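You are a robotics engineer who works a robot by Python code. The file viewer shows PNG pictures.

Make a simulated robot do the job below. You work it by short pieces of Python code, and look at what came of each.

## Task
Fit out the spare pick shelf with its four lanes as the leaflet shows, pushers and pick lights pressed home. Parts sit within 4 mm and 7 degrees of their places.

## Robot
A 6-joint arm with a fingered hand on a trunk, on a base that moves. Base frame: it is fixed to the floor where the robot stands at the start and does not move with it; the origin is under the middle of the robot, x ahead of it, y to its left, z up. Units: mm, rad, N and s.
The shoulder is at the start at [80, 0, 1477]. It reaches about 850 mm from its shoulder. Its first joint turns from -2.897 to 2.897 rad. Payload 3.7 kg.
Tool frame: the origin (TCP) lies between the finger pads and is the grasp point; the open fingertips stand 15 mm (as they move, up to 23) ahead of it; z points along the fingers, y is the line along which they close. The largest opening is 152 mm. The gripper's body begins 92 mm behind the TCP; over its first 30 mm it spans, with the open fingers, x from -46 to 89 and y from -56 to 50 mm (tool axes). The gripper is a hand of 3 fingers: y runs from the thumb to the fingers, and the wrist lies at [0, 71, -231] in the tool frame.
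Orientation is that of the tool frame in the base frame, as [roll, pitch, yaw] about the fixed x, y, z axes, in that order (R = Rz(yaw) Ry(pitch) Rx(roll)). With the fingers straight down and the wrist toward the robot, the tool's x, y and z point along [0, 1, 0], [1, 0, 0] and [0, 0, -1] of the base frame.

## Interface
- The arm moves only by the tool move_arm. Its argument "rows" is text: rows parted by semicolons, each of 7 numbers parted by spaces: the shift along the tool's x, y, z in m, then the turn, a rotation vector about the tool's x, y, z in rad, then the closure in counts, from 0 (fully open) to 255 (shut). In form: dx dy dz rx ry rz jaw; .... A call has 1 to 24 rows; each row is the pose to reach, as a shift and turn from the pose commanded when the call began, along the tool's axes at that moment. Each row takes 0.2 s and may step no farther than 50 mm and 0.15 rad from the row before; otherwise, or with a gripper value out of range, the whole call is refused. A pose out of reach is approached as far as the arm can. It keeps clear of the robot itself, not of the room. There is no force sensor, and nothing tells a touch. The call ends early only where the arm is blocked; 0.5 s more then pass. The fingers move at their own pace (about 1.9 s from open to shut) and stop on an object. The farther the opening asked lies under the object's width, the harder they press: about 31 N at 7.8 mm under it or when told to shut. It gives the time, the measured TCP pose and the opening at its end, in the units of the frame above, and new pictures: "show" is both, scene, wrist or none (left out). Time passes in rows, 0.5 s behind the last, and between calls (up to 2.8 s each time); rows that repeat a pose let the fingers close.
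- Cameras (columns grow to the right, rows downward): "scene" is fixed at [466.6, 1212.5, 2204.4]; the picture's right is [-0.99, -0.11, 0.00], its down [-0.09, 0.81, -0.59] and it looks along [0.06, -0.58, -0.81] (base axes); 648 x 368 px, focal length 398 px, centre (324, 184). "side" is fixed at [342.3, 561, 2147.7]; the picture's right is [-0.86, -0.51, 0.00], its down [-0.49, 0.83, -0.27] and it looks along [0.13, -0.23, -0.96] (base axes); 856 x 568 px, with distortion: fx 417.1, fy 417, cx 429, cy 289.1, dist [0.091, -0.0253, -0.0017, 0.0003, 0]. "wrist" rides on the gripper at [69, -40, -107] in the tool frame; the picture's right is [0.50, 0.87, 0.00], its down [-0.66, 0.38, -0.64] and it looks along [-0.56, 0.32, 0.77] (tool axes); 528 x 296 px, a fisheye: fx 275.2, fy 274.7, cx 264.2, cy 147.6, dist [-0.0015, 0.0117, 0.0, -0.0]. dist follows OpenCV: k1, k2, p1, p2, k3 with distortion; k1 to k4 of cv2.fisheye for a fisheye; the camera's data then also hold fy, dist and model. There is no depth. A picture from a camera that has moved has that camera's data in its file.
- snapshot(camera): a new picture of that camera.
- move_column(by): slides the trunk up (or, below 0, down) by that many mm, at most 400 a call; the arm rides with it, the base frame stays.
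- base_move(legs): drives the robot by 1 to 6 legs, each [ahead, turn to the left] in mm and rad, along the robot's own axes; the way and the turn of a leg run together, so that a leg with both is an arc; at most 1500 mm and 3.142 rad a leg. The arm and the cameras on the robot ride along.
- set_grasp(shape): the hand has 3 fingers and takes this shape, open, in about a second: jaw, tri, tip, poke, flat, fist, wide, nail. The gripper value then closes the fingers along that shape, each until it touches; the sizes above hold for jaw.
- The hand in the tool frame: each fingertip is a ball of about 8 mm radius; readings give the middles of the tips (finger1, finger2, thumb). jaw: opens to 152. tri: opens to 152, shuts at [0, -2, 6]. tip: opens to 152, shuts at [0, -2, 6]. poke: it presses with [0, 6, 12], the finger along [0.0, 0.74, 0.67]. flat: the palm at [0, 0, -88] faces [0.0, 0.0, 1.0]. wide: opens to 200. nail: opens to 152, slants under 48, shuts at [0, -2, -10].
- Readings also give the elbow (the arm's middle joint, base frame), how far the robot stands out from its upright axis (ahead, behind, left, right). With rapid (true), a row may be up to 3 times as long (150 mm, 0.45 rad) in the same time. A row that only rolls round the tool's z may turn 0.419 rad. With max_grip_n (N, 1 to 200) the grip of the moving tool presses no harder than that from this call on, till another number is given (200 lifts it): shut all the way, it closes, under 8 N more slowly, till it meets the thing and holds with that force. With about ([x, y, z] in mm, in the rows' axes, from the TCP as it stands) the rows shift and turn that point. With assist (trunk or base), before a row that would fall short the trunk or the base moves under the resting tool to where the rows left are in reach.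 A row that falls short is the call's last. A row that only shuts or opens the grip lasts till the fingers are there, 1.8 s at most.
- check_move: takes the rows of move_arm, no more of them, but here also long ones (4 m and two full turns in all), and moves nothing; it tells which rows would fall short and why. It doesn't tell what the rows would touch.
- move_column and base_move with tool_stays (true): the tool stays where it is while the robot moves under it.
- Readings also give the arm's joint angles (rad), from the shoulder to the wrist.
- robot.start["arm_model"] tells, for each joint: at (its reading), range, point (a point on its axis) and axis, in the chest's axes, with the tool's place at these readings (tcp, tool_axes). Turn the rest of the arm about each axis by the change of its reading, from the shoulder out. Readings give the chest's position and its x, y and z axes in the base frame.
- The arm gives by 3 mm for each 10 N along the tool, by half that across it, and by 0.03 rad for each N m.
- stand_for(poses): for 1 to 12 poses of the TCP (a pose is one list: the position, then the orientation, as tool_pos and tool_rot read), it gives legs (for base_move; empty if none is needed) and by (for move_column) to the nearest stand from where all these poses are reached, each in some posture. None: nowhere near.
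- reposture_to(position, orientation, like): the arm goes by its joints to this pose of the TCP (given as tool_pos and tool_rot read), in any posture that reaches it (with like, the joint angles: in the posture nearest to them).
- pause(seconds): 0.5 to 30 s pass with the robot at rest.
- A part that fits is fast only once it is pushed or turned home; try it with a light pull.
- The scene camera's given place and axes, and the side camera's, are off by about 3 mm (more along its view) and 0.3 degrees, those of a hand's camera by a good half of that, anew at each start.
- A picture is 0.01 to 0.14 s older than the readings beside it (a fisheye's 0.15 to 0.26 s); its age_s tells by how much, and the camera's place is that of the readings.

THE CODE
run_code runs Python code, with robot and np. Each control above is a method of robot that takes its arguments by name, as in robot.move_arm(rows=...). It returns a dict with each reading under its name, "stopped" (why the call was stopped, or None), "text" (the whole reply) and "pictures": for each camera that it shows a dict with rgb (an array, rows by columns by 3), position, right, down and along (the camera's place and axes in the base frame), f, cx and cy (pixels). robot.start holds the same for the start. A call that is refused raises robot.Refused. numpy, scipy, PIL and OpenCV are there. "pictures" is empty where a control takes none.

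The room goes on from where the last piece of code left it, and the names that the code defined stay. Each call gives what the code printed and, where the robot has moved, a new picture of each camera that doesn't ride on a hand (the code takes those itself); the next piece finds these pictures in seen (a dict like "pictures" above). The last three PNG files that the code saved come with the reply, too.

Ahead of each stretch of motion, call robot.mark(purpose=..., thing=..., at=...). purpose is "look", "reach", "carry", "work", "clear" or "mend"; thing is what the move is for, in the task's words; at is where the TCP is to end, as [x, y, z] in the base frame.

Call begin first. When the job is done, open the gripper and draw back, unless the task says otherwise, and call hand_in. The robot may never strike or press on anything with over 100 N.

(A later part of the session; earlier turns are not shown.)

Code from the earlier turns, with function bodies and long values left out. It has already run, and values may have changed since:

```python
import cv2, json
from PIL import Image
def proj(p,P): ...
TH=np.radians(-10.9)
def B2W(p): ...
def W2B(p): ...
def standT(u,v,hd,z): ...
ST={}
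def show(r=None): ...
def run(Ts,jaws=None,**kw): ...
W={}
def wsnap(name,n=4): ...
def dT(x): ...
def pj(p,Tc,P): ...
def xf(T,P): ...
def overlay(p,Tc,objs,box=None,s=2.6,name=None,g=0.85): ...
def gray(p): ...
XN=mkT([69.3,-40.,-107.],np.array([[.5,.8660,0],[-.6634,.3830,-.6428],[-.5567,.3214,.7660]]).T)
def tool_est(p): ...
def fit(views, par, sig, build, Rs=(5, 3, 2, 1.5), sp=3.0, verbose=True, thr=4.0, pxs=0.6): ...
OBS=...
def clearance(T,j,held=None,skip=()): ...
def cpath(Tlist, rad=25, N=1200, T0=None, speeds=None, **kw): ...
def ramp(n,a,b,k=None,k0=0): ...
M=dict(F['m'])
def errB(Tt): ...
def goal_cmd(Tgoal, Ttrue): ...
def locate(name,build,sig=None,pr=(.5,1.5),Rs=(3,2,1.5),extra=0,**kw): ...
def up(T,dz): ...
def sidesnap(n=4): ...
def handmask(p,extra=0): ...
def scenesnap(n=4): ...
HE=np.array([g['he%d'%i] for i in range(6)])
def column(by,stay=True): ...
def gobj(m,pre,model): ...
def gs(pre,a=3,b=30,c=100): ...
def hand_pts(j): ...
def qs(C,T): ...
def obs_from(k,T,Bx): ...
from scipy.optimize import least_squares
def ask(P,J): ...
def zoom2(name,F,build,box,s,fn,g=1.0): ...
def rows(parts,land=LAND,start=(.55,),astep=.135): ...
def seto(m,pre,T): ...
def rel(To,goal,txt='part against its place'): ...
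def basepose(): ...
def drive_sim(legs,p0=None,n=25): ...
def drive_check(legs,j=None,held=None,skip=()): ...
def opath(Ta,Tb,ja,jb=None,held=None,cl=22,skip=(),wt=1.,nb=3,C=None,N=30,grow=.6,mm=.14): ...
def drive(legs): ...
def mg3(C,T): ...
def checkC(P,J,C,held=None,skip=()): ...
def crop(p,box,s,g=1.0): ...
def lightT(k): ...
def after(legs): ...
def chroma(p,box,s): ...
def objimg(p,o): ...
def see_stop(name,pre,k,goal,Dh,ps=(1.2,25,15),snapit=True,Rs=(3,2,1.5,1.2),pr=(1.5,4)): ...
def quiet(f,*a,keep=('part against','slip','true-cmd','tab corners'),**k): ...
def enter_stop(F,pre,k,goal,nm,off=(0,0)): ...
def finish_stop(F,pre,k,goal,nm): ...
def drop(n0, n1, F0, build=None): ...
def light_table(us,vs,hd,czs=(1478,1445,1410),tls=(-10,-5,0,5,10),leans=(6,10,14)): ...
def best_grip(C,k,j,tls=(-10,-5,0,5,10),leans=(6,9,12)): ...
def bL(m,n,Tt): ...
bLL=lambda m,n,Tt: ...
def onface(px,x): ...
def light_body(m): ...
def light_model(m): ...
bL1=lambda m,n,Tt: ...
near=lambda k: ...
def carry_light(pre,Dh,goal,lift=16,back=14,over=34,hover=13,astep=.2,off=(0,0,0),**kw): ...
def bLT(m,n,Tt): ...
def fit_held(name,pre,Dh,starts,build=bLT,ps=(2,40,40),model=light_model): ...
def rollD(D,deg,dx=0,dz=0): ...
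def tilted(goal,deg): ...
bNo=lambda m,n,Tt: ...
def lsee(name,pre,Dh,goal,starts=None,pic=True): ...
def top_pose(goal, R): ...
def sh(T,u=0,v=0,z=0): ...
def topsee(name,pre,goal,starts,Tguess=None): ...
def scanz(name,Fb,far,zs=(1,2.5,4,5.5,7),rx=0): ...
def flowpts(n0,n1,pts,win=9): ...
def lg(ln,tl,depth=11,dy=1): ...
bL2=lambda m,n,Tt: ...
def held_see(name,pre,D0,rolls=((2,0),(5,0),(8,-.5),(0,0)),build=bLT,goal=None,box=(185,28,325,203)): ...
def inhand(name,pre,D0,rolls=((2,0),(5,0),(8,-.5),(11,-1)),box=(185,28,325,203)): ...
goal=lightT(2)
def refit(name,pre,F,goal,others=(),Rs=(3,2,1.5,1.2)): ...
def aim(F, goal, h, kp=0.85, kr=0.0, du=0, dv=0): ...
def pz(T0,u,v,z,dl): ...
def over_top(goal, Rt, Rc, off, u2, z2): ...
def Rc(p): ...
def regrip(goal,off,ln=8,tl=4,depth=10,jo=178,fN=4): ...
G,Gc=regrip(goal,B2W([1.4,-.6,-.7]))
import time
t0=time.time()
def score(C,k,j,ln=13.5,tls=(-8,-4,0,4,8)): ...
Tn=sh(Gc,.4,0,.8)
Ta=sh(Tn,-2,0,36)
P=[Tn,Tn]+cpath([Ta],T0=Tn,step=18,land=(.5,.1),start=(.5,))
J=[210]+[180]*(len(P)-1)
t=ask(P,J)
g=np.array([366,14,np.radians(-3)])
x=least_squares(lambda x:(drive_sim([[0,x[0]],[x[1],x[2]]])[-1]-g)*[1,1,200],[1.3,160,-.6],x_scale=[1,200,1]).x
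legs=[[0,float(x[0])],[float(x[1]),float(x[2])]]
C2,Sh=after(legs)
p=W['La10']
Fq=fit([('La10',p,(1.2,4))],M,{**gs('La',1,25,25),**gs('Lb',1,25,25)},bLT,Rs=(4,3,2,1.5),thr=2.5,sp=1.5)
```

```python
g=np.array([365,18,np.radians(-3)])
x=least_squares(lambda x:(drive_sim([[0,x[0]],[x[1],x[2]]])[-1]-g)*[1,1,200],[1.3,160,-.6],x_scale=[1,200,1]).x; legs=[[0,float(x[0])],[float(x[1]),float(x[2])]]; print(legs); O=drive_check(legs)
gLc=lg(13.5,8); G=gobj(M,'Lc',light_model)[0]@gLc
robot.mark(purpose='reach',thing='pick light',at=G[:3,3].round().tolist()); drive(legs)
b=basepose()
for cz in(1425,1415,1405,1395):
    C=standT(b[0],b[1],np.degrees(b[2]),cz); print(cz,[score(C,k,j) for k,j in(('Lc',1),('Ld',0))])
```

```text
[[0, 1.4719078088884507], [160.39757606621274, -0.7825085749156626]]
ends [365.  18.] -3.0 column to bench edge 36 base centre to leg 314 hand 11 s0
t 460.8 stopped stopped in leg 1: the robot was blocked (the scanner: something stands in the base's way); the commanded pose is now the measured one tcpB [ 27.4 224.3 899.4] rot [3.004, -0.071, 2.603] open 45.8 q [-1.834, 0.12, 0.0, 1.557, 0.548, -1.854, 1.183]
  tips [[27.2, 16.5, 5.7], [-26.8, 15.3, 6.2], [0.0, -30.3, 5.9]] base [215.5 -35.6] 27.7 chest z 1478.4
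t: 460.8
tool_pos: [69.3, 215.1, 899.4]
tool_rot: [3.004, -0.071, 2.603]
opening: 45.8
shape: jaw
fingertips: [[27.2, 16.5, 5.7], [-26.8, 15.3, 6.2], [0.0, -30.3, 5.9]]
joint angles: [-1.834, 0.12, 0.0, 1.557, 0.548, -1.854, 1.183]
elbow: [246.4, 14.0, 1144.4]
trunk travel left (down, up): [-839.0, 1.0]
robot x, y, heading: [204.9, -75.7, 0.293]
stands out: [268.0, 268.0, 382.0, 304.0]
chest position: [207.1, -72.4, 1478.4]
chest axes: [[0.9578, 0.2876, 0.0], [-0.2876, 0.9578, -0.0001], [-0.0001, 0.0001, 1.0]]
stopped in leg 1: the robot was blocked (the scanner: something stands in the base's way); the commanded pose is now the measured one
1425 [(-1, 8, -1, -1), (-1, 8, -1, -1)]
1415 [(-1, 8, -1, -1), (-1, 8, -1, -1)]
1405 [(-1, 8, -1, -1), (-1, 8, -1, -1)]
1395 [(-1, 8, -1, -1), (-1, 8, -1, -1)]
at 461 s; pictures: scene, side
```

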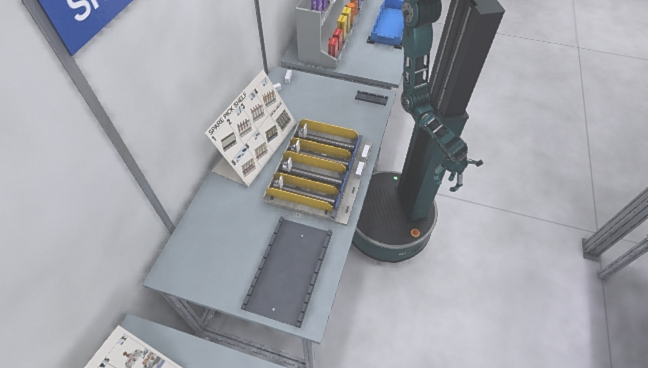

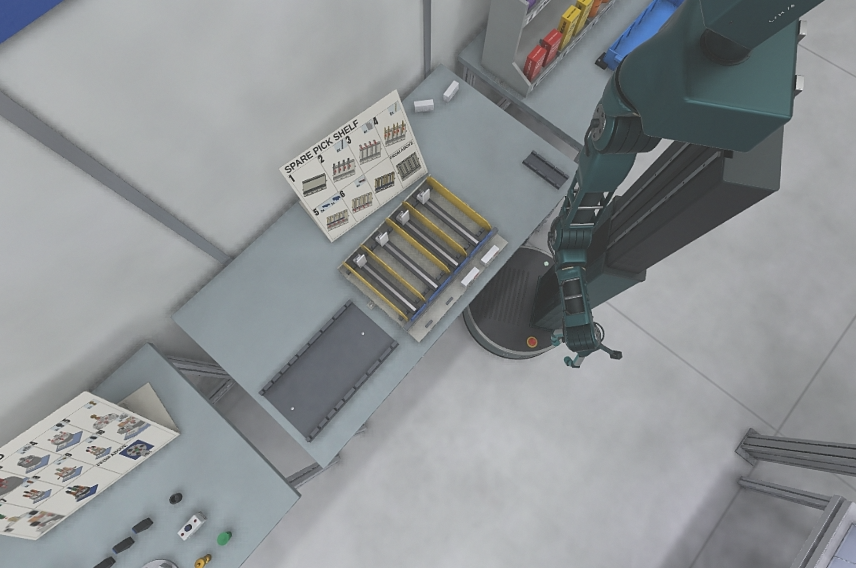

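```python
S=sidesnap(8); Sc=scenesnap(8)
def ring(p,c,r,z,col,im,box,s,n=120):
    a=np.linspace(0,2*np.pi,n); X=np.array([B2W([c[0]+r*np.cos(t),c[1]+r*np.sin(t),z]) for t in a]); uv=proj(p,X)
    for q in uv: cv2.circle(im,(int((q[0]-box[0]+.5)*s),int((q[1]-box[1]+.5)*s)),1,col,-1)
b=basepose(); print(b[:2],np.degrees(b[2]))
box=(330,60,470,290); im=crop(Sc,box,5).copy(); ring(Sc,b,268,20,(255,0,0),im,box,5); ring(Sc,(377,-304),20,0,(0,0,255),im,box,5); ring(Sc,(377,-304),20,780,(0,0,255),im,box,5); Image.fromarray(im).save('a.png')
box=(440,130,660,380); im=crop(S,box,4.6).copy(); ring(S,b,268,20,(255,0,0),im,box,4.6); ring(S,(377,-304),20,0,(0,0,255),im,box,4.6); ring(S,(377,-304),20,780,(0,0,255),im,box,4.6); Image.fromarray(im).save('b.png')
wsnap('blk',4); Image.fromarray(crop(W['blk'],(0,0,528,296),2.4,.9)).save('c.png')
print(robot.start['text'][:1500])
```

```text
[215.51786527 -35.58861828] 27.687663397333118
t: 0.0
tool_pos: [172.0, 473.6, 1044.9]
tool_rot: [3.141, -0.001, 1.571]
opening: 151.9
shape: jaw
fingertips: [[73.8, 41.6, 5.5], [-73.3, 41.5, 5.4], [0.4, -83.8, 5.2]]
joint angles: [-1.239, 0.677, 0.0, 1.192, 0.737, -2.011, 1.515]
elbow: [158.4, 227.8, 1232.2]
trunk travel left (down, up): [-837.0, 3.0]
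robot x, y, heading: [0.8, -0.8, -0.001]
stands out: [298.0, 268.0, 570.0, 304.0]
chest position: [-0.2, 0.8, 1476.0]
chest axes: [[1.0, 0.0, 0.0], [0.0, 1.0, -0.0002], [0.0, 0.0002, 1.0]]
at 461 s; pictures: a.png, b.png, c.png
```

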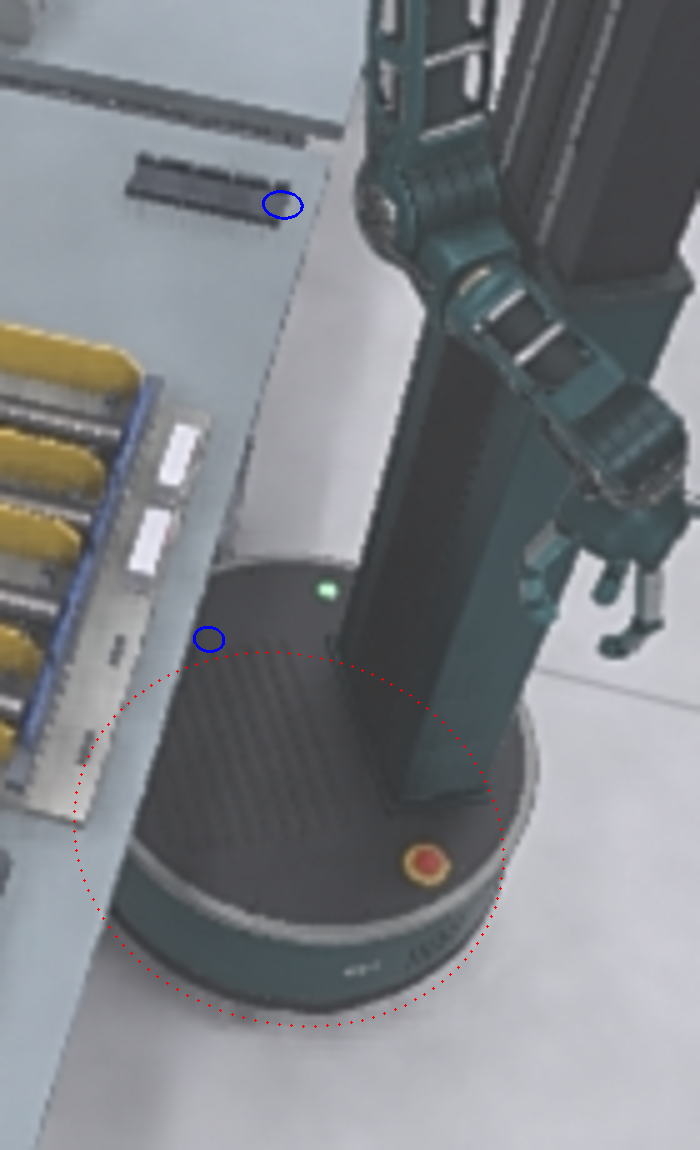

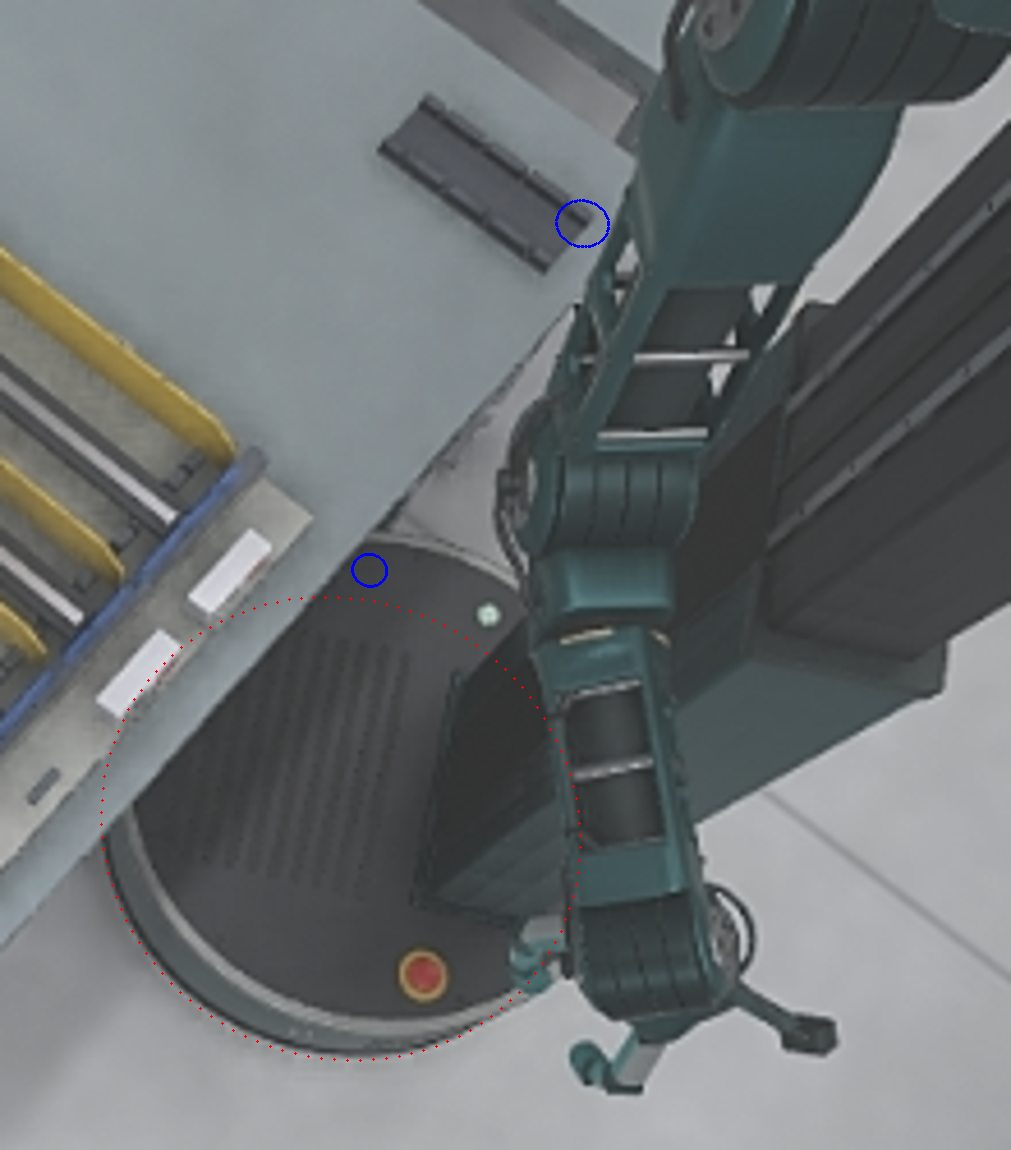

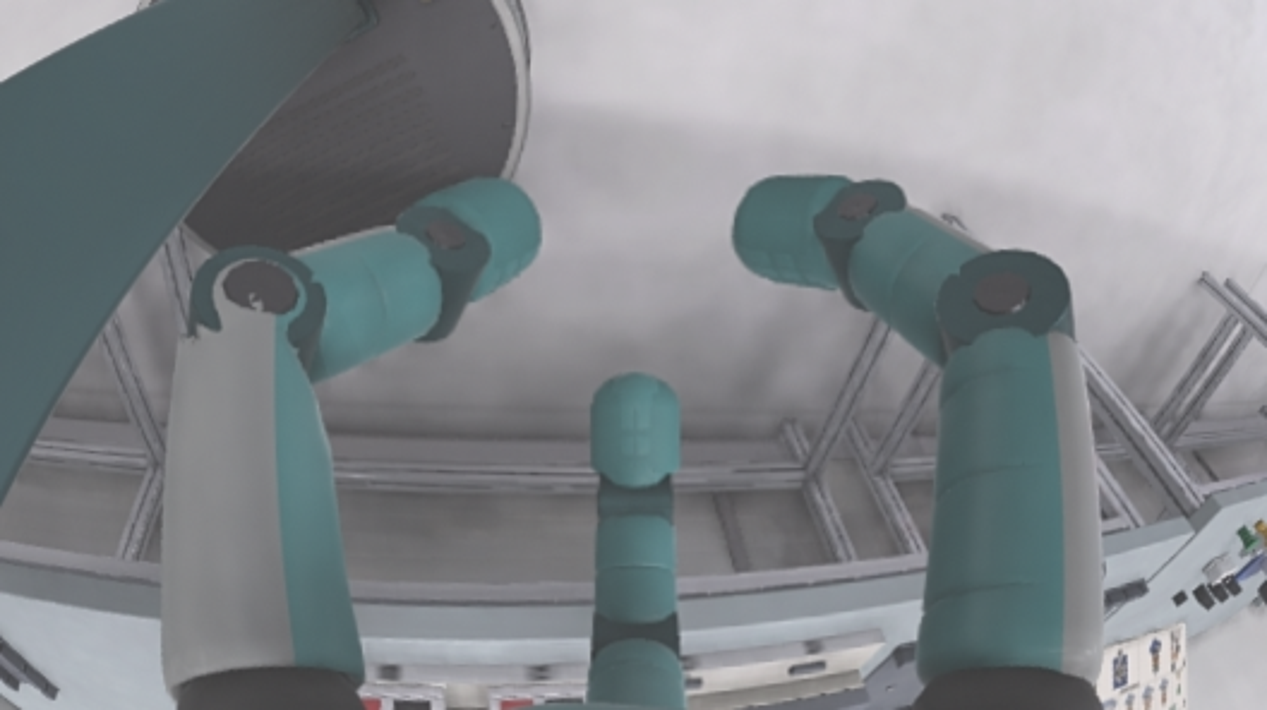

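```python
p=W['blk']; Tc=tool_est(p)@XN@dT(HE); im=crop(p,(0,0,528,296),2.6,.85).copy()
def seg(a,b,col,n=60):
    X=np.array([B2W(np.array(a)+(np.array(b)-np.array(a))*t) for t in np.linspace(0,1,n)]); uv=pj(p,Tc,X)
    for q in uv: cv2.circle(im,(int((q[0]+.5)*2.6),int((q[1]+.5)*2.6)),1,col,-1)
for v in(-304,905):
    seg((377,v,0),(377,v,790),(255,0,0)); seg((975,v,0),(975,v,790),(255,0,0)); seg((377,v,180),(975,v,180),(0,0,255))
a=np.linspace(0,6.28,150); uv=pj(p,Tc,np.array([B2W([b[0]+268*np.cos(t),b[1]+268*np.sin(t),290]) for t in a]))
for q in uv: cv2.circle(im,(int((q[0]+.5)*2.6),int((q[1]+.5)*2.6)),1,(0,160,0),-1)
Image.fromarray(im).save('a.png')
# an earlier hand picture that shows the same leg
ims=[]
for n in('La0','Lb0'):
    p=W[n]; Tc=tool_est(p)@XN@dT(HE); im=crop(p,(0,0,528,296),2.6,.85).copy(); seg((377,-304,0),(377,-304,790),(255,0,0)); seg((377,-304,180),(975,-304,180),(0,0,255)); ims.append(im)
Image.fromarray(ims[0]).save('b.png')
bs=[(k,W2B([*v['r']['robot x, y, heading'][:2],0])[:2].round(0).tolist(),round(np.degrees(v['r']['robot x, y, heading'][2]-TH))) for k,v in W.items() if 'r' in v]
last=None
for k,q,h in bs:
    if last is None or np.hypot(q[0]-last[0],q[1]-last[1])>5 or abs(h-last[2])>3: print(k,q,h,'leg %.0f'%min(np.hypot(q[0]-377,q[1]+304),np.hypot(q[0]-377,q[1]-905))); last=(*q,h)
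```

```text
via [229.0, 135.0] 52 leg 463
P0 [225.0, 134.0] 21 leg 464
PD0 [367.0, 36.0] 0 leg 340
V4a [181.0, 400.0] 91 leg 542
V2c [183.0, 292.0] 91 leg 627
V1c [184.0, 238.0] 91 leg 575
V0c [188.0, 2.0] 91 leg 360
T0 [184.0, 1.0] -90 leg 361
T2c [183.0, 598.0] -89 leg 363
T3a [184.0, 194.0] -89 leg 534
T3c [187.0, 496.0] -91 leg 451
T0a [180.0, 245.0] -91 leg 583
T0c [191.0, 399.0] -91 leg 539
T1a [182.0, 294.0] -91 leg 629
Lb0 [218.0, -34.0] -42 leg 313
blk [216.0, -36.0] 28 leg 313
at 461 s; pictures: a.png, b.png
```

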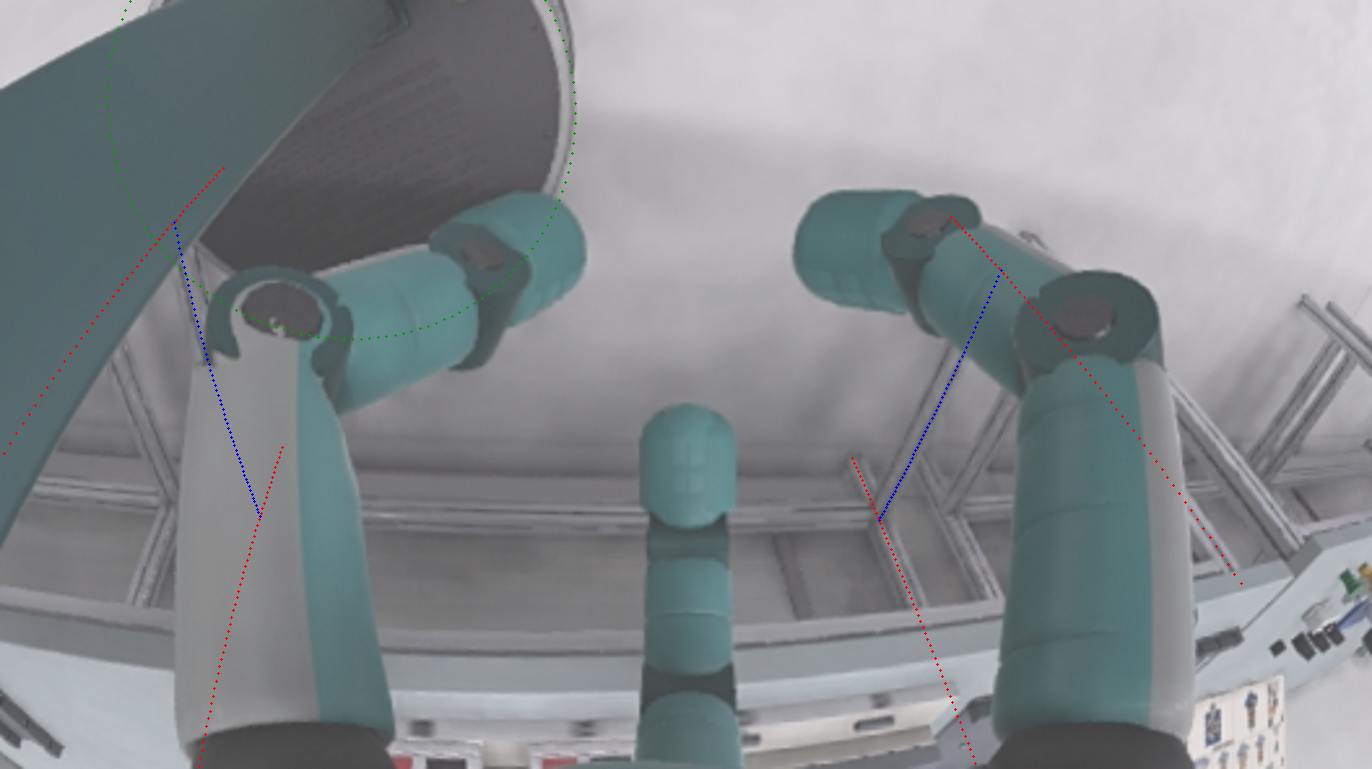

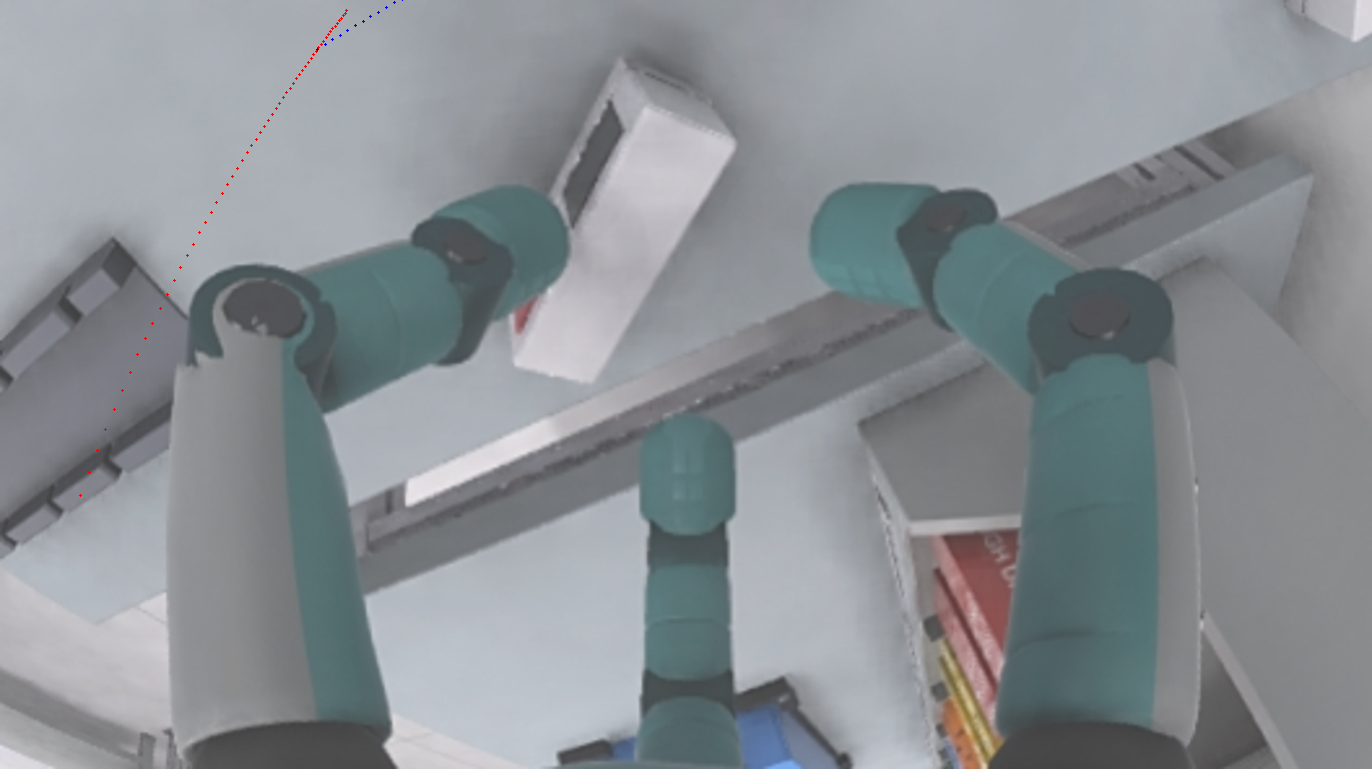

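```python
for gl in((368,34,0),(368,34,-5),(372,34,-3),(364,34,-8)):
    h=np.radians(gl[2]); col=max(gl[0]+x*np.cos(h)-y*np.sin(h) for x in(-65,-265) for y in(-115,115))
    for cz in(1410,1398,1385):
        C=standT(*gl,cz); print(gl,cz,'col %.0f'%(342-col),[score(C,k,j) for k,j in(('Lc',1),('Ld',0),('Lc',0),('Ld',1))])
def gap(O): return np.hypot(np.maximum(0,355-O[:,0]),O[:,1]+273)-268
g=np.array([367,35,np.radians(-4)])
for L1,a1 in((-50,-.2),(-60,-.15),(-70,0)):
  for L2 in(0,30,60):
    x=least_squares(lambda x:(drive_sim([[L1,a1],[L2,x[0]],[x[1],x[2]]])[-1]-g)*[1,1,200],[.6,200,-1],x_scale=[1,200,1]).x; legs=[[L1,a1],[L2,float(x[0])],[float(x[1]),float(x[2])]]
    O=drive_sim(legs); print(np.round(legs,2).tolist(),gap(O)[::8].round(0),'min after',gap(O)[25:].min().round(0))
```

```text
(368, 34, 0) 1410 col 39 [(0.1, 8, 0.13, 0.26), (0.22, 0, 0.22, 0.22), (0.1, 8, 0.13, 0.31), (0.14, 0, 0.22, 0.14)]
(368, 34, 0) 1398 col 39 [(0.19, 8, 0.29, 0.22), (0.21, 4, 0.24, 0.22), (0.24, 8, 0.29, 0.27), (0.14, 4, 0.24, 0.16)]
(368, 34, 0) 1385 col 39 [(0.15, 8, 0.4, 0.18), (0.2, 8, 0.24, 0.23), (0.2, 8, 0.4, 0.23), (0.15, 8, 0.24, 0.18)]
(368, 34, -5) 1410 col 29 [(0.18, 8, 0.21, 0.26), (0.23, 0, 0.26, 0.23), (0.18, 8, 0.21, 0.31), (0.15, 0, 0.26, 0.15)]
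(368, 34, -5) 1398 col 29 [(0.19, 8, 0.34, 0.22), (0.22, 4, 0.28, 0.23), (0.24, 8, 0.34, 0.28), (0.14, 4, 0.28, 0.16)]
(368, 34, -5) 1385 col 29 [(0.15, 8, 0.44, 0.18), (0.21, 8, 0.27, 0.24), (0.21, 8, 0.44, 0.24), (0.15, 8, 0.27, 0.18)]
(372, 34, -3) 1410 col 29 [(0.22, 8, 0.25, 0.27), (0.23, 0, 0.25, 0.23), (0.22, 8, 0.25, 0.32), (0.18, 4, 0.19, 0.21)]
(372, 34, -3) 1398 col 29 [(0.2, 8, 0.37, 0.23), (0.22, 4, 0.27, 0.24), (0.25, 8, 0.37, 0.28), (0.16, 8, 0.19, 0.23)]
(372, 34, -3) 1385 col 29 [(0.15, 8, 0.46, 0.18), (0.21, 8, 0.29, 0.24), (0.21, 8, 0.46, 0.24), (0.15, 8, 0.29, 0.18)]
(364, 34, -8) 1410 col 26 [(0.15, 8, 0.18, 0.25), (0.21, 0, 0.21, 0.23), (0.15, 8, 0.18, 0.31), (0.14, 0, 0.21, 0.14)]
(364, 34, -8) 1398 col 26 [(0.18, 8, 0.32, 0.21), (0.21, 4, 0.22, 0.23), (0.24, 8, 0.32, 0.27), (0.14, 4, 0.22, 0.15)]
(364, 34, -8) 1385 col 26 [(0.14, 8, 0.42, 0.17), (0.18, 8, 0.22, 0.24), (0.2, 8, 0.42, 0.24), (0.14, 8, 0.22, 0.17)]
[[-50.0, -0.2], [0.0, 0.63], [226.04, -0.99]] [ 7.  9. 13. 18. 19. 19. 19. 29. 38. 41.] min after 19.0
[[-50.0, -0.2], [30.0, 0.59], [194.89, -0.94]] [ 7.  9. 13. 18. 16. 15. 16. 28. 37. 41.] min after 15.0
[[-50.0, -0.2], [60.0, 0.54], [163.74, -0.89]] [ 7.  9. 13. 18. 14. 12. 15. 27. 37. 40.] min after 12.0
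[[-60.0, -0.15], [0.0, 0.59], [236.72, -1.0]] [ 7.  9. 14. 20. 21. 21. 21. 30. 38. 41.] min after 21.0
[[-60.0, -0.15], [30.0, 0.54], [205.48, -0.94]] [ 7.  9. 14. 20. 18. 17. 18. 29. 37. 41.] min after 17.0
[[-60.0, -0.15], [60.0, 0.49], [174.25, -0.89]] [ 7.  9. 14. 20. 16. 14. 16. 28. 37. 40.] min after 14.0
[[-70.0, 0.0], [0.0, 0.49], [248.07, -1.04]] [ 7.  9. 13. 19. 19. 19. 19. 29. 38. 41.] min after 19.0
[[-70.0, 0.0], [30.0, 0.42], [216.68, -0.97]] [ 7.  9. 13. 19. 18. 17. 18. 29. 38. 41.] min after 17.0
[[-70.0, 0.0], [60.0, 0.35], [185.29, -0.9]] [ 7.  9. 13. 19. 16. 15. 17. 29. 37. 41.] min after 15.0
at 461 s; pictures: none, as the robot has not moved
```

```python
L1,a1=-85,0.
x=least_squares(lambda x:(drive_sim([[L1,a1],[0,x[0]],[x[1],x[2]]])[-1]-g)*[1,1,200],[.6,200,-1],x_scale=[1,200,1]).x; legs=[[L1,a1],[0,float(x[0])],[float(x[1]),float(x[2])]]
O=drive_check(legs); print(legs,gap(O)[::6].round(0))
robot.mark(purpose='mend',thing='pick light',at=(after(legs)[1]@ST['T'])[:3,3].round().tolist()); drive(legs)
b=basepose()
for cz in(1415,1405,1395,1385):
    C=standT(b[0],b[1],np.degrees(b[2]),cz); print(cz,[score(C,k,j) for k,j in(('Lc',1),('Ld',0))])
```

```text
ends [367.  35.] -4.0 column to bench edge 32 base centre to leg 313 hand 42 ledge
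[[-85, 0.0], [0, 0.4905139387461444], [263.85119240507186, -1.0435679972932785]] [ 7.  9. 12. 17. 23. 24. 24. 24. 24. 30. 36. 40. 41.]
t 466.0 stopped None tcpB [342.3 356.3 899.4] rot [3.003, -0.073, 2.048] open 45.8 q [-1.834, 0.119, 0.0, 1.56, 0.548, -1.855, 1.185]
  tips [[27.2, 16.5, 5.7], [-26.8, 15.3, 6.2], [0.0, -30.3, 5.9]] base [368.3  37.7] -3.9 chest z 1477.4
1415 [(0.02, 8, 0.06, 0.28), (0.19, -4, 0.21, 0.21)]
1405 [(0.2, 8, 0.23, 0.24), (0.21, 0, 0.24, 0.21)]
1395 [(0.18, 8, 0.33, 0.21), (0.2, 4, 0.27, 0.22)]
1385 [(0.15, 8, 0.41, 0.18), (0.2, 8, 0.26, 0.23)]
at 466 s; pictures: scene, side
```

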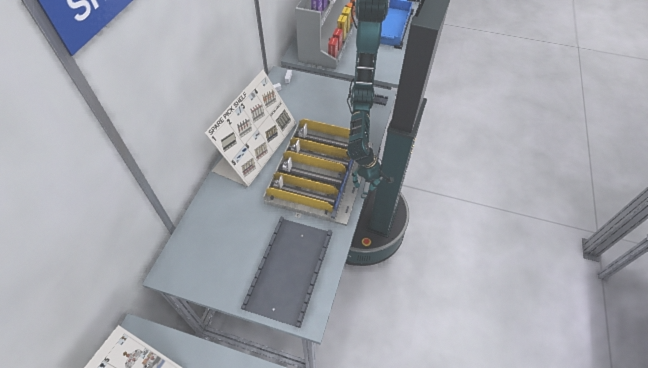

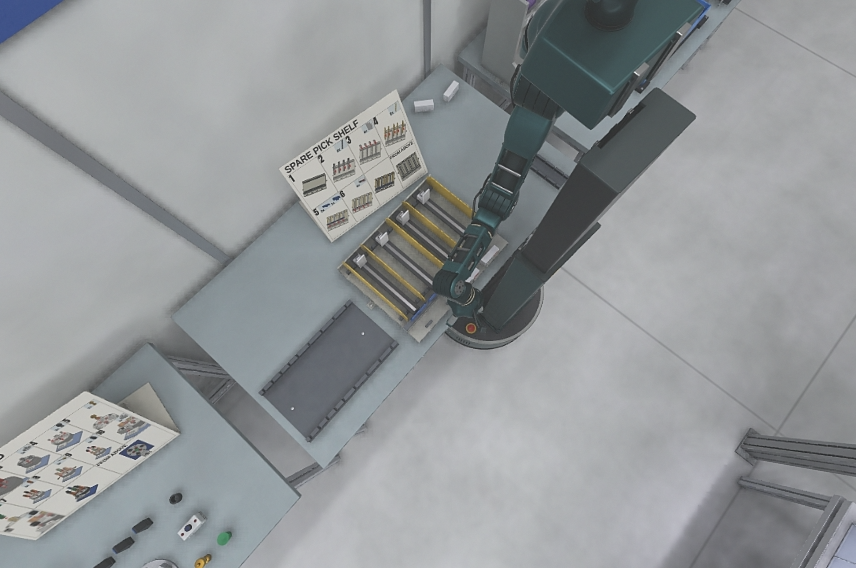

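```python
gLc=lg(13.5,8); G=gobj(M,'Lc',light_model)[0]@gLc; Tpre=up(G,38); DZ=75; Tb=up(Tpre,DZ)
D=opath(ST['cmd'],Tb,180,166,cl=30); P=rows([(D,48)],astep=.24); P=P[:-3]+[P[-2],P[-1]]; J=ramp(len(P),180,166,k=len(P)-3,k0=len(P)-8)
checkC(P,J,ST['C']); t=ask(P,J); print(W2B(xf(G,hand_pts(166)[[0,7,14],:3])).round(1))
```

```text
0 [362. 364. 915.] tilt 11 m 0.15 [-1.77  0.09  1.65  0.57 -1.86  1.22] 34 s3
1 [398. 372. 943.] tilt 14 m 0.14 [-1.65  0.05  1.81  0.59 -1.87  1.27] 30 s3
2 [436. 372. 969.] tilt 18 m 0.14 [-1.53  0.    1.95  0.62 -1.87  1.33] 51 d3
3 [476. 368. 990.] tilt 20 m 0.15 [-1.4  -0.03  2.06  0.62 -1.86  1.39] 62 d3
4 [ 519.  358. 1003.] tilt 21 m 0.16 [-1.28 -0.06  2.13  0.61 -1.84  1.46] 75 d3
5 [ 564.  342. 1005.] tilt 21 m 0.19 [-1.16 -0.07  2.15  0.59 -1.82  1.52] 80 d3
6 [ 604.  322. 1001.] tilt 20 m 0.22 [-1.05 -0.07  2.14  0.55 -1.79  1.58] 71 pB
7 [641. 294. 995.] tilt 19 m 0.23 [-0.93 -0.07  2.12  0.52 -1.77  1.64] 51 pD_
8 [673. 261. 990.] tilt 18 m 0.24 [-0.8  -0.07  2.11  0.49 -1.76  1.7 ] 36 pD_
9 [699. 223. 987.] tilt 18 m 0.25 [-0.67 -0.07  2.11  0.47 -1.76  1.75] 30 pD_
10 [719. 181. 986.] tilt 17 m 0.24 [-0.53 -0.07  2.11  0.46 -1.77  1.8 ] 32 pD_
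11 [734. 137. 988.] tilt 16 m 0.23 [-0.38 -0.07  2.12  0.46 -1.77  1.85] 38 pA
12 [744.  92. 992.] tilt 15 m 0.23 [-0.23 -0.07  2.13  0.46 -1.78  1.9 ] 56 pA
13 [752.  47. 995.] tilt 14 m 0.23 [-0.07 -0.05  2.13  0.46 -1.78  1.95] 53 leaflet
14 [761.   2. 996.] tilt 13 m 0.24 [ 0.08 -0.02  2.1   0.46 -1.77  2.01] 39 leaflet
15 [775. -42. 994.] tilt 12 m 0.28 [ 0.2   0.04  2.03  0.45 -1.73  2.06] 30 leaflet
16 [793. -85. 988.] tilt 11 m 0.34 [ 0.3   0.12  1.91  0.43 -1.66  2.12] 37 leaflet
17 [ 814. -125.  980.] tilt 11 m 0.42 [ 0.37  0.21  1.75  0.4  -1.58  2.16] 71 leaflet
18 [ 837. -164.  972.] tilt 11 m 0.52 [ 0.42  0.31  1.57  0.37 -1.49  2.21] 97 leaflet
19 [ 860. -203.  964.] tilt 12 m 0.63 [ 0.46  0.44  1.34  0.32 -1.37  2.25] 94 Ld
20 [ 884. -243.  960.] tilt 14 m 0.70 [ 0.48  0.59  1.06  0.27 -1.23  2.31] 87 Lc
21 [ 894. -264.  960.] tilt 15 m 0.59 [ 0.49  0.68  0.89  0.23 -1.15  2.34] 87 Lc
22 [ 897. -270.  961.] tilt 16 m 0.54 [ 0.49  0.71  0.84  0.22 -1.12  2.35] 88 Lc
23 [ 897. -270.  961.] tilt 16 m 0.54 [ 0.49  0.71  0.84  0.22 -1.12  2.35] 88 Lc
every row is in reach
fingertips at the last pose, as now bent (base frame): [[813.0, -463.0, 964.0], [816.0, -409.0, 956.0], [860.0, -439.0, 949.0]]
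[[ 883.3 -303.   850. ]
 [ 874.6 -243.6  841.8]
 [ 929.7 -267.6  833.6]]
at 466 s; pictures: scene, side
```

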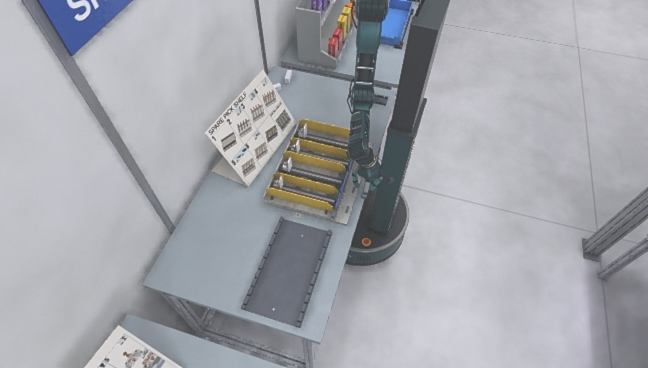

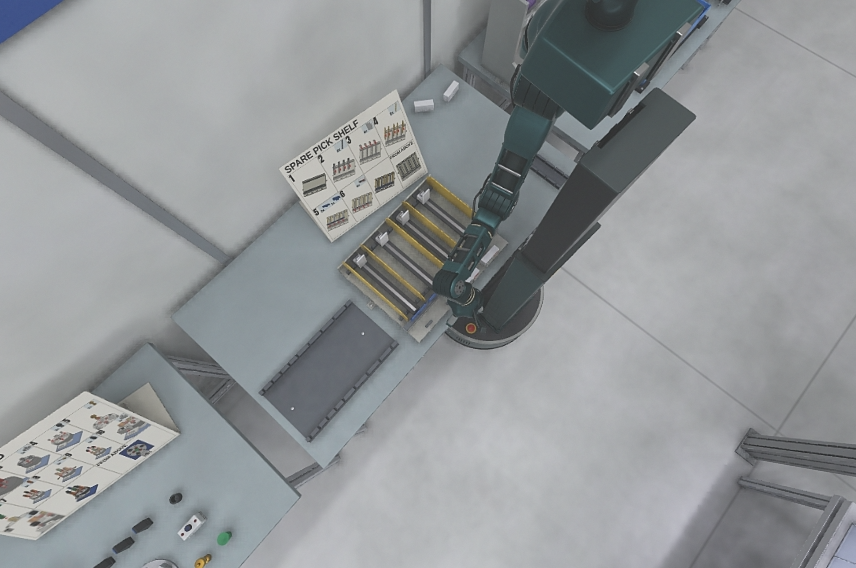

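```python
def onz(p,px,z):
    f=lambda a:proj(p,B2W([a[0],a[1],z]))[0]-np.array(px)
    return least_squares(f,[700,-400]).x.round(0)
Image.fromarray(crop(S,(410,0,600,150),7)).save('a.png')
for px in((528,93),(485,58),(462,55),(440,65)): print(px,onz(S,px,821))
p=W['La0']; Tc=tool_est(p)@XN@dT(HE)
for px in((860,425),(1205,258),(1310,175)):
    f=lambda a:pj(p,Tc,B2W([a[0],a[1],821])[None])[0]-(np.array(px)/2.6-.5); print(px,least_squares(f,[750,-420]).x.round(0))
print(W2B(xf(G,hand_pts(166)[-4:,:3])).round(0))
```

```text
(528, 93) [ 688. -461.]
(485, 58) [ 904. -474.]
(462, 55) [ 979. -428.]
(440, 65) [1012. -340.]
(860, 425) [ 690. -416.]
(1205, 258) [ 862. -412.]
(1310, 175) [ 932. -392.]
[[ 970. -315.  955.]
 [ 924. -250.  968.]
 [ 899. -244. 1040.]
 [ 878. -240. 1087.]]
at 466 s; pictures: a.png
```

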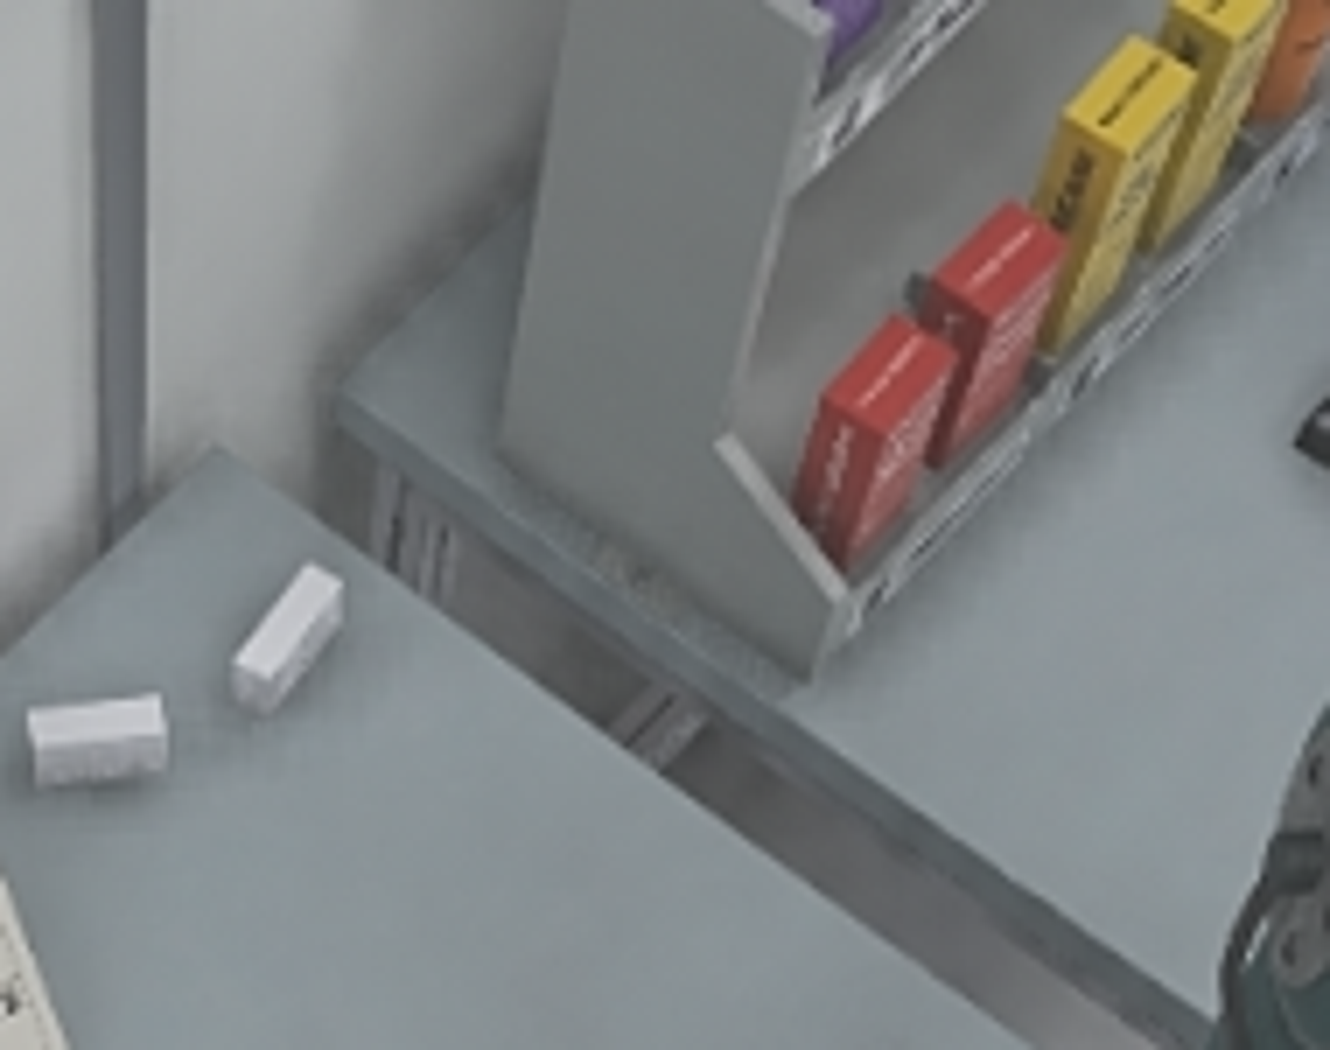

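```python
Image.fromarray(crop(Sc,(235,0,305,110),9)).save('a.png')
def colmin(p,y,x0,x1):
    g_=gray(p)[y-1:y+2,x0:x1].mean(0); bg=np.median(np.r_[g_[:3],g_[-3:]]); w=np.maximum(0,bg-g_-12); return (np.arange(x0,x1)*w).sum()/w.sum()
obs=[(S,(colmin(S,y,417,437),y)) for y in(8,30,55)]+[(Sc,(colmin(Sc,y,int(257+y*.145)-8,int(257+y*.145)+9),y)) for y in(8,30,50)]
print([o[1] for o in obs])
f=lambda x:np.concatenate([proj(p_,B2W([x[0],x[1],x[2+i]]))[0]-np.array(q) for i,(p_,q) in enumerate(obs)])
r=least_squares(f,[1050,-300]+[1000]*6); print(r.x.round(0),r.fun.round(1))
for k,tl in(('Lc',6),('Ld',2)):
    H=hand_pts(166); Q=W2B(xf(gobj(M,k,light_model)[0]@lg(13.5,tl),H[:,:3])); print(k,'max u',(Q[:,0]+H[:,3]).max().round(0),np.argmax(Q[:,0]+H[:,3]),len(H))
```

```text
[(np.float64(426.6610115350488), 8), (np.float64(426.76309197184787), 30), (np.float64(426.7684761281884), 55), (np.float64(257.0980121598896), 8), (np.float64(260.17071994488464), 30), (np.float64(262.85536473924685), 50)]
[1032. -289. 1071.  993.  893. 1183. 1069.  956.] [-0.1  0.  -0.   0.   0.1 -0.  -0.1  0.  -0.   0.   0.2 -0. ]
Lc max u 992.0 21 25
Ld max u 1014.0 22 25
at 466 s; pictures: a.png
```

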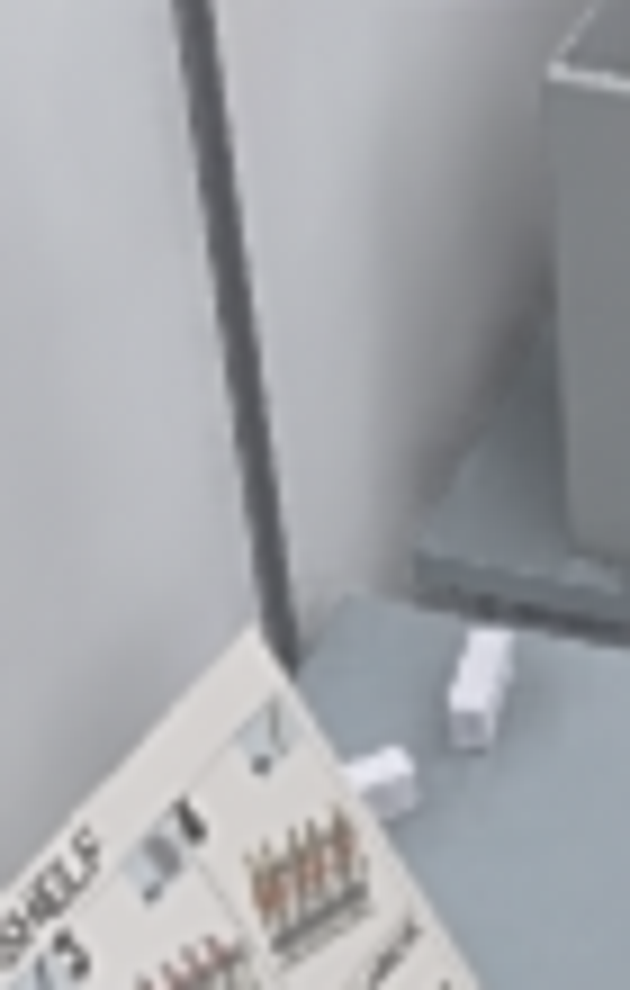

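```python
OBS['wall']=[[1028,-1500,0],[1200,2000,2500]]; OBS['rack']=[[680,-1000,780],[930,-430,1350]]
gLc=lg(13.5,6.5,11.3); G=gobj(M,'Lc',light_model)[0]@gLc; Tpre=up(G,38); Tb=up(Tpre,DZ)
D=opath(ST['cmd'],Tb,180,166,cl=30); P=rows([(D,48)],astep=.24); P=P[:-3]+[P[-2],P[-1]]; J=ramp(len(P),180,166,k=len(P)-3,k0=len(P)-8)
print(len(P),min(clearance(T,j) for T,j in zip(P,J)),min(mg3(ST['C'],T) for T in P)); t=ask(P,J); assert 'every row is in reach' in t and len(P)<=24
robot.mark(purpose='reach',thing='pick light',at=G[:3,3].round().tolist()); run(P,J,rapid=True)
column(-DZ,stay=False)
bL3=lambda m,n,Tt:[gobj(m,'Lc',light_model),gobj(m,'Ld',light_body)]
wsnap('Lc0',6); p=W['Lc0']; overlay(p,tool_est(p)@XN@dT(HE),bL3(M,'Lc0',0),name='a.png')
```

```text
24 (np.float64(30.673057437045372), 's3') 0.13820826477977155
every row is in reach
fingertips at the last pose, as now bent (base frame): [[813.0, -463.0, 963.0], [816.0, -409.0, 956.0], [860.0, -439.0, 949.0]]
t 471.3 at [ 898.1 -271.8  963.4] meas-cmd [ 1.  -1.2  3.1] [-4. -0. -2.] open 47.3 chest 1477.8
t 472.8 stopped None tcpB [ 898.2 -272.1  888.6] rot [2.904, -0.114, -1.618] open 47.3 q [0.503, 0.724, 0.0, 0.81, 0.241, -1.121, 2.339]
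  tips [[27.2, 16.5, 5.7], [-27.5, 16.0, 6.6], [-0.6, -32.2, 5.5]] base [368.2  37.7] -3.9 chest z 1406.1
meas-cmd (array([ 1.03, -1.52,  3.3 ]), array([-3.7, -0. , -2.1]))
at 473 s; pictures: scene, side, a.png
```

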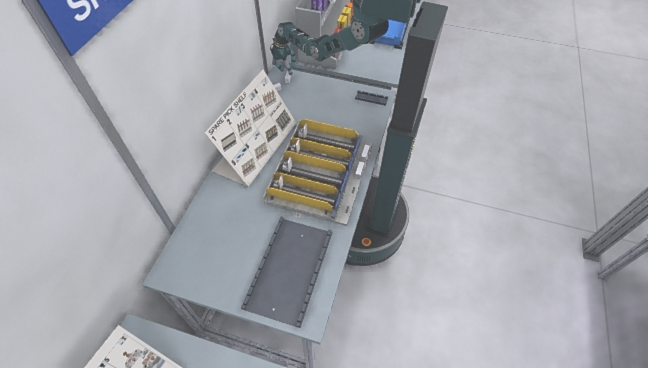

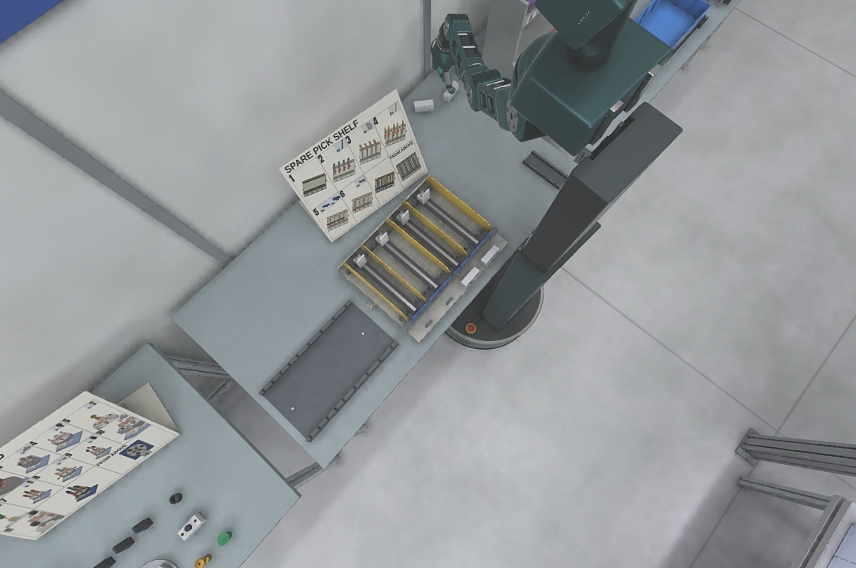

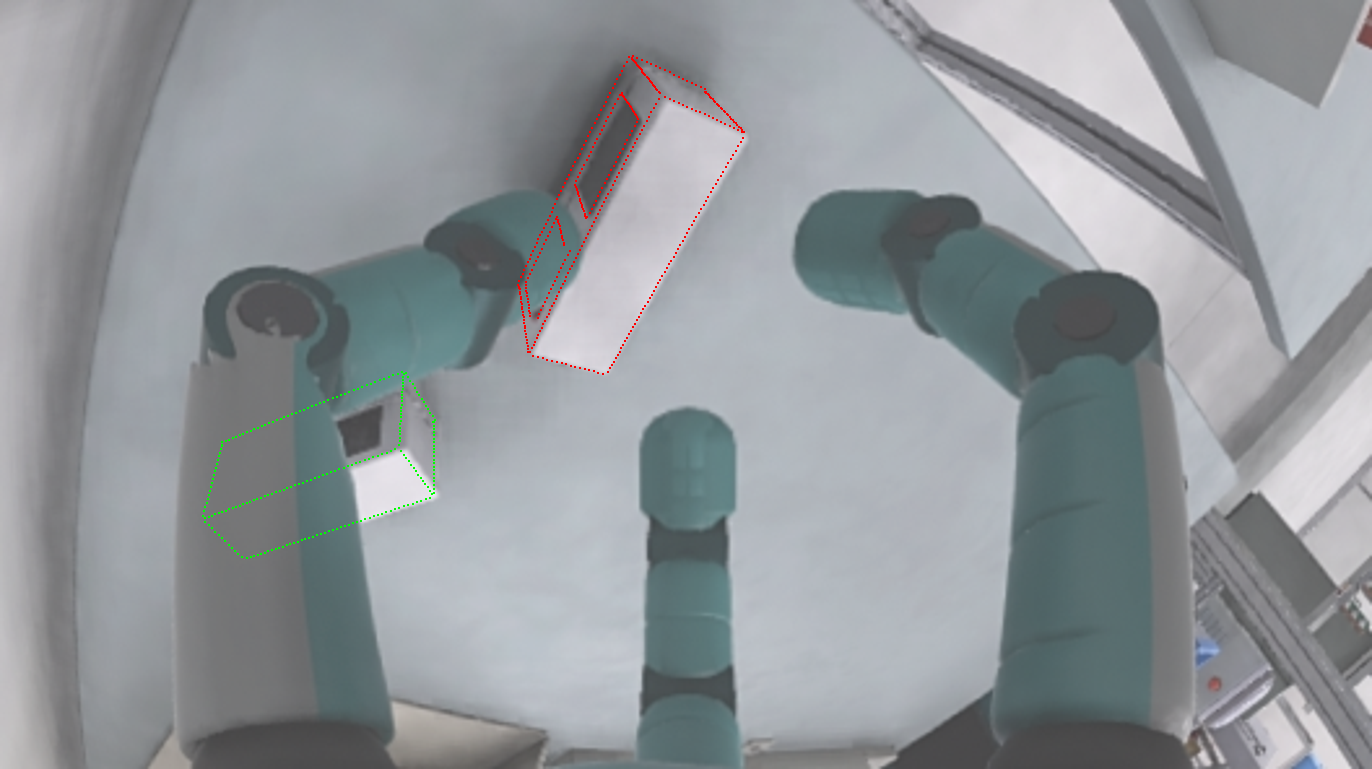

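```python
bL3=lambda m,n,Tt:[gobj(m,'Lc',light_model),gobj(m,'Ld',light_model)]
F=locate('Lc0',bL3,{'Lcu':2,'Lcv':2,'Lcy':50,'Ldu':2,'Ldv':2,'Ldy':50},pr=(1.,2),sp=1.5,Rs=(4,3,2,1.5)); F['Tn']=F['Tt']['Lc0']
zoom2('Lc0',F,bL3,(120,15,320,215),3.4,'b.png'); print('true-cmd',errB(F['Tn']))
F['G']=up(gobj(F['m'],'Lc',light_model)[0]@gLc,.4); rel(F['Tn'],F['G'],'hand against the grip'); Tg=goal_cmd(F['G'],F['Tn']); print(qs(ST['C'],Tg)); ask([Tg],170)
print(W2B(xf(F['G'],hand_pts(168)[[0,7,14],:3])).round(1))
```

```text
Lcu=901.11(0.83) Lcv=-269.29(0.82) Lcy=3272.71(4.70) Ldu=936.37(0.89) Ldv=-159.08(0.89) Ldy=2453.59(13.52)
   Lc0 n 509 med 0.22 corr [ 0.3 -0.4 -0.8 -0.5  0.1  0.2]
true-cmd (array([ 1.79, -0.19,  3.41]), array([-3.1,  0.5, -1.9]))
hand against the grip mm [  5.3    7.09 -40.13] mrad [  0.4   5.7 -10.9]
m0.42 q4 0.45 q6 -0.86 q7 2.26
every row is in reach
fingertips at the last pose, as now bent (base frame): [[809.0, -461.0, 848.0], [813.0, -407.0, 842.0], [857.0, -438.0, 834.0]]
[[ 882.2 -302.2  849.2]
 [ 874.5 -243.5  842.6]
 [ 928.3 -267.6  833.9]]
at 473 s; pictures: scene, side, b.png
```

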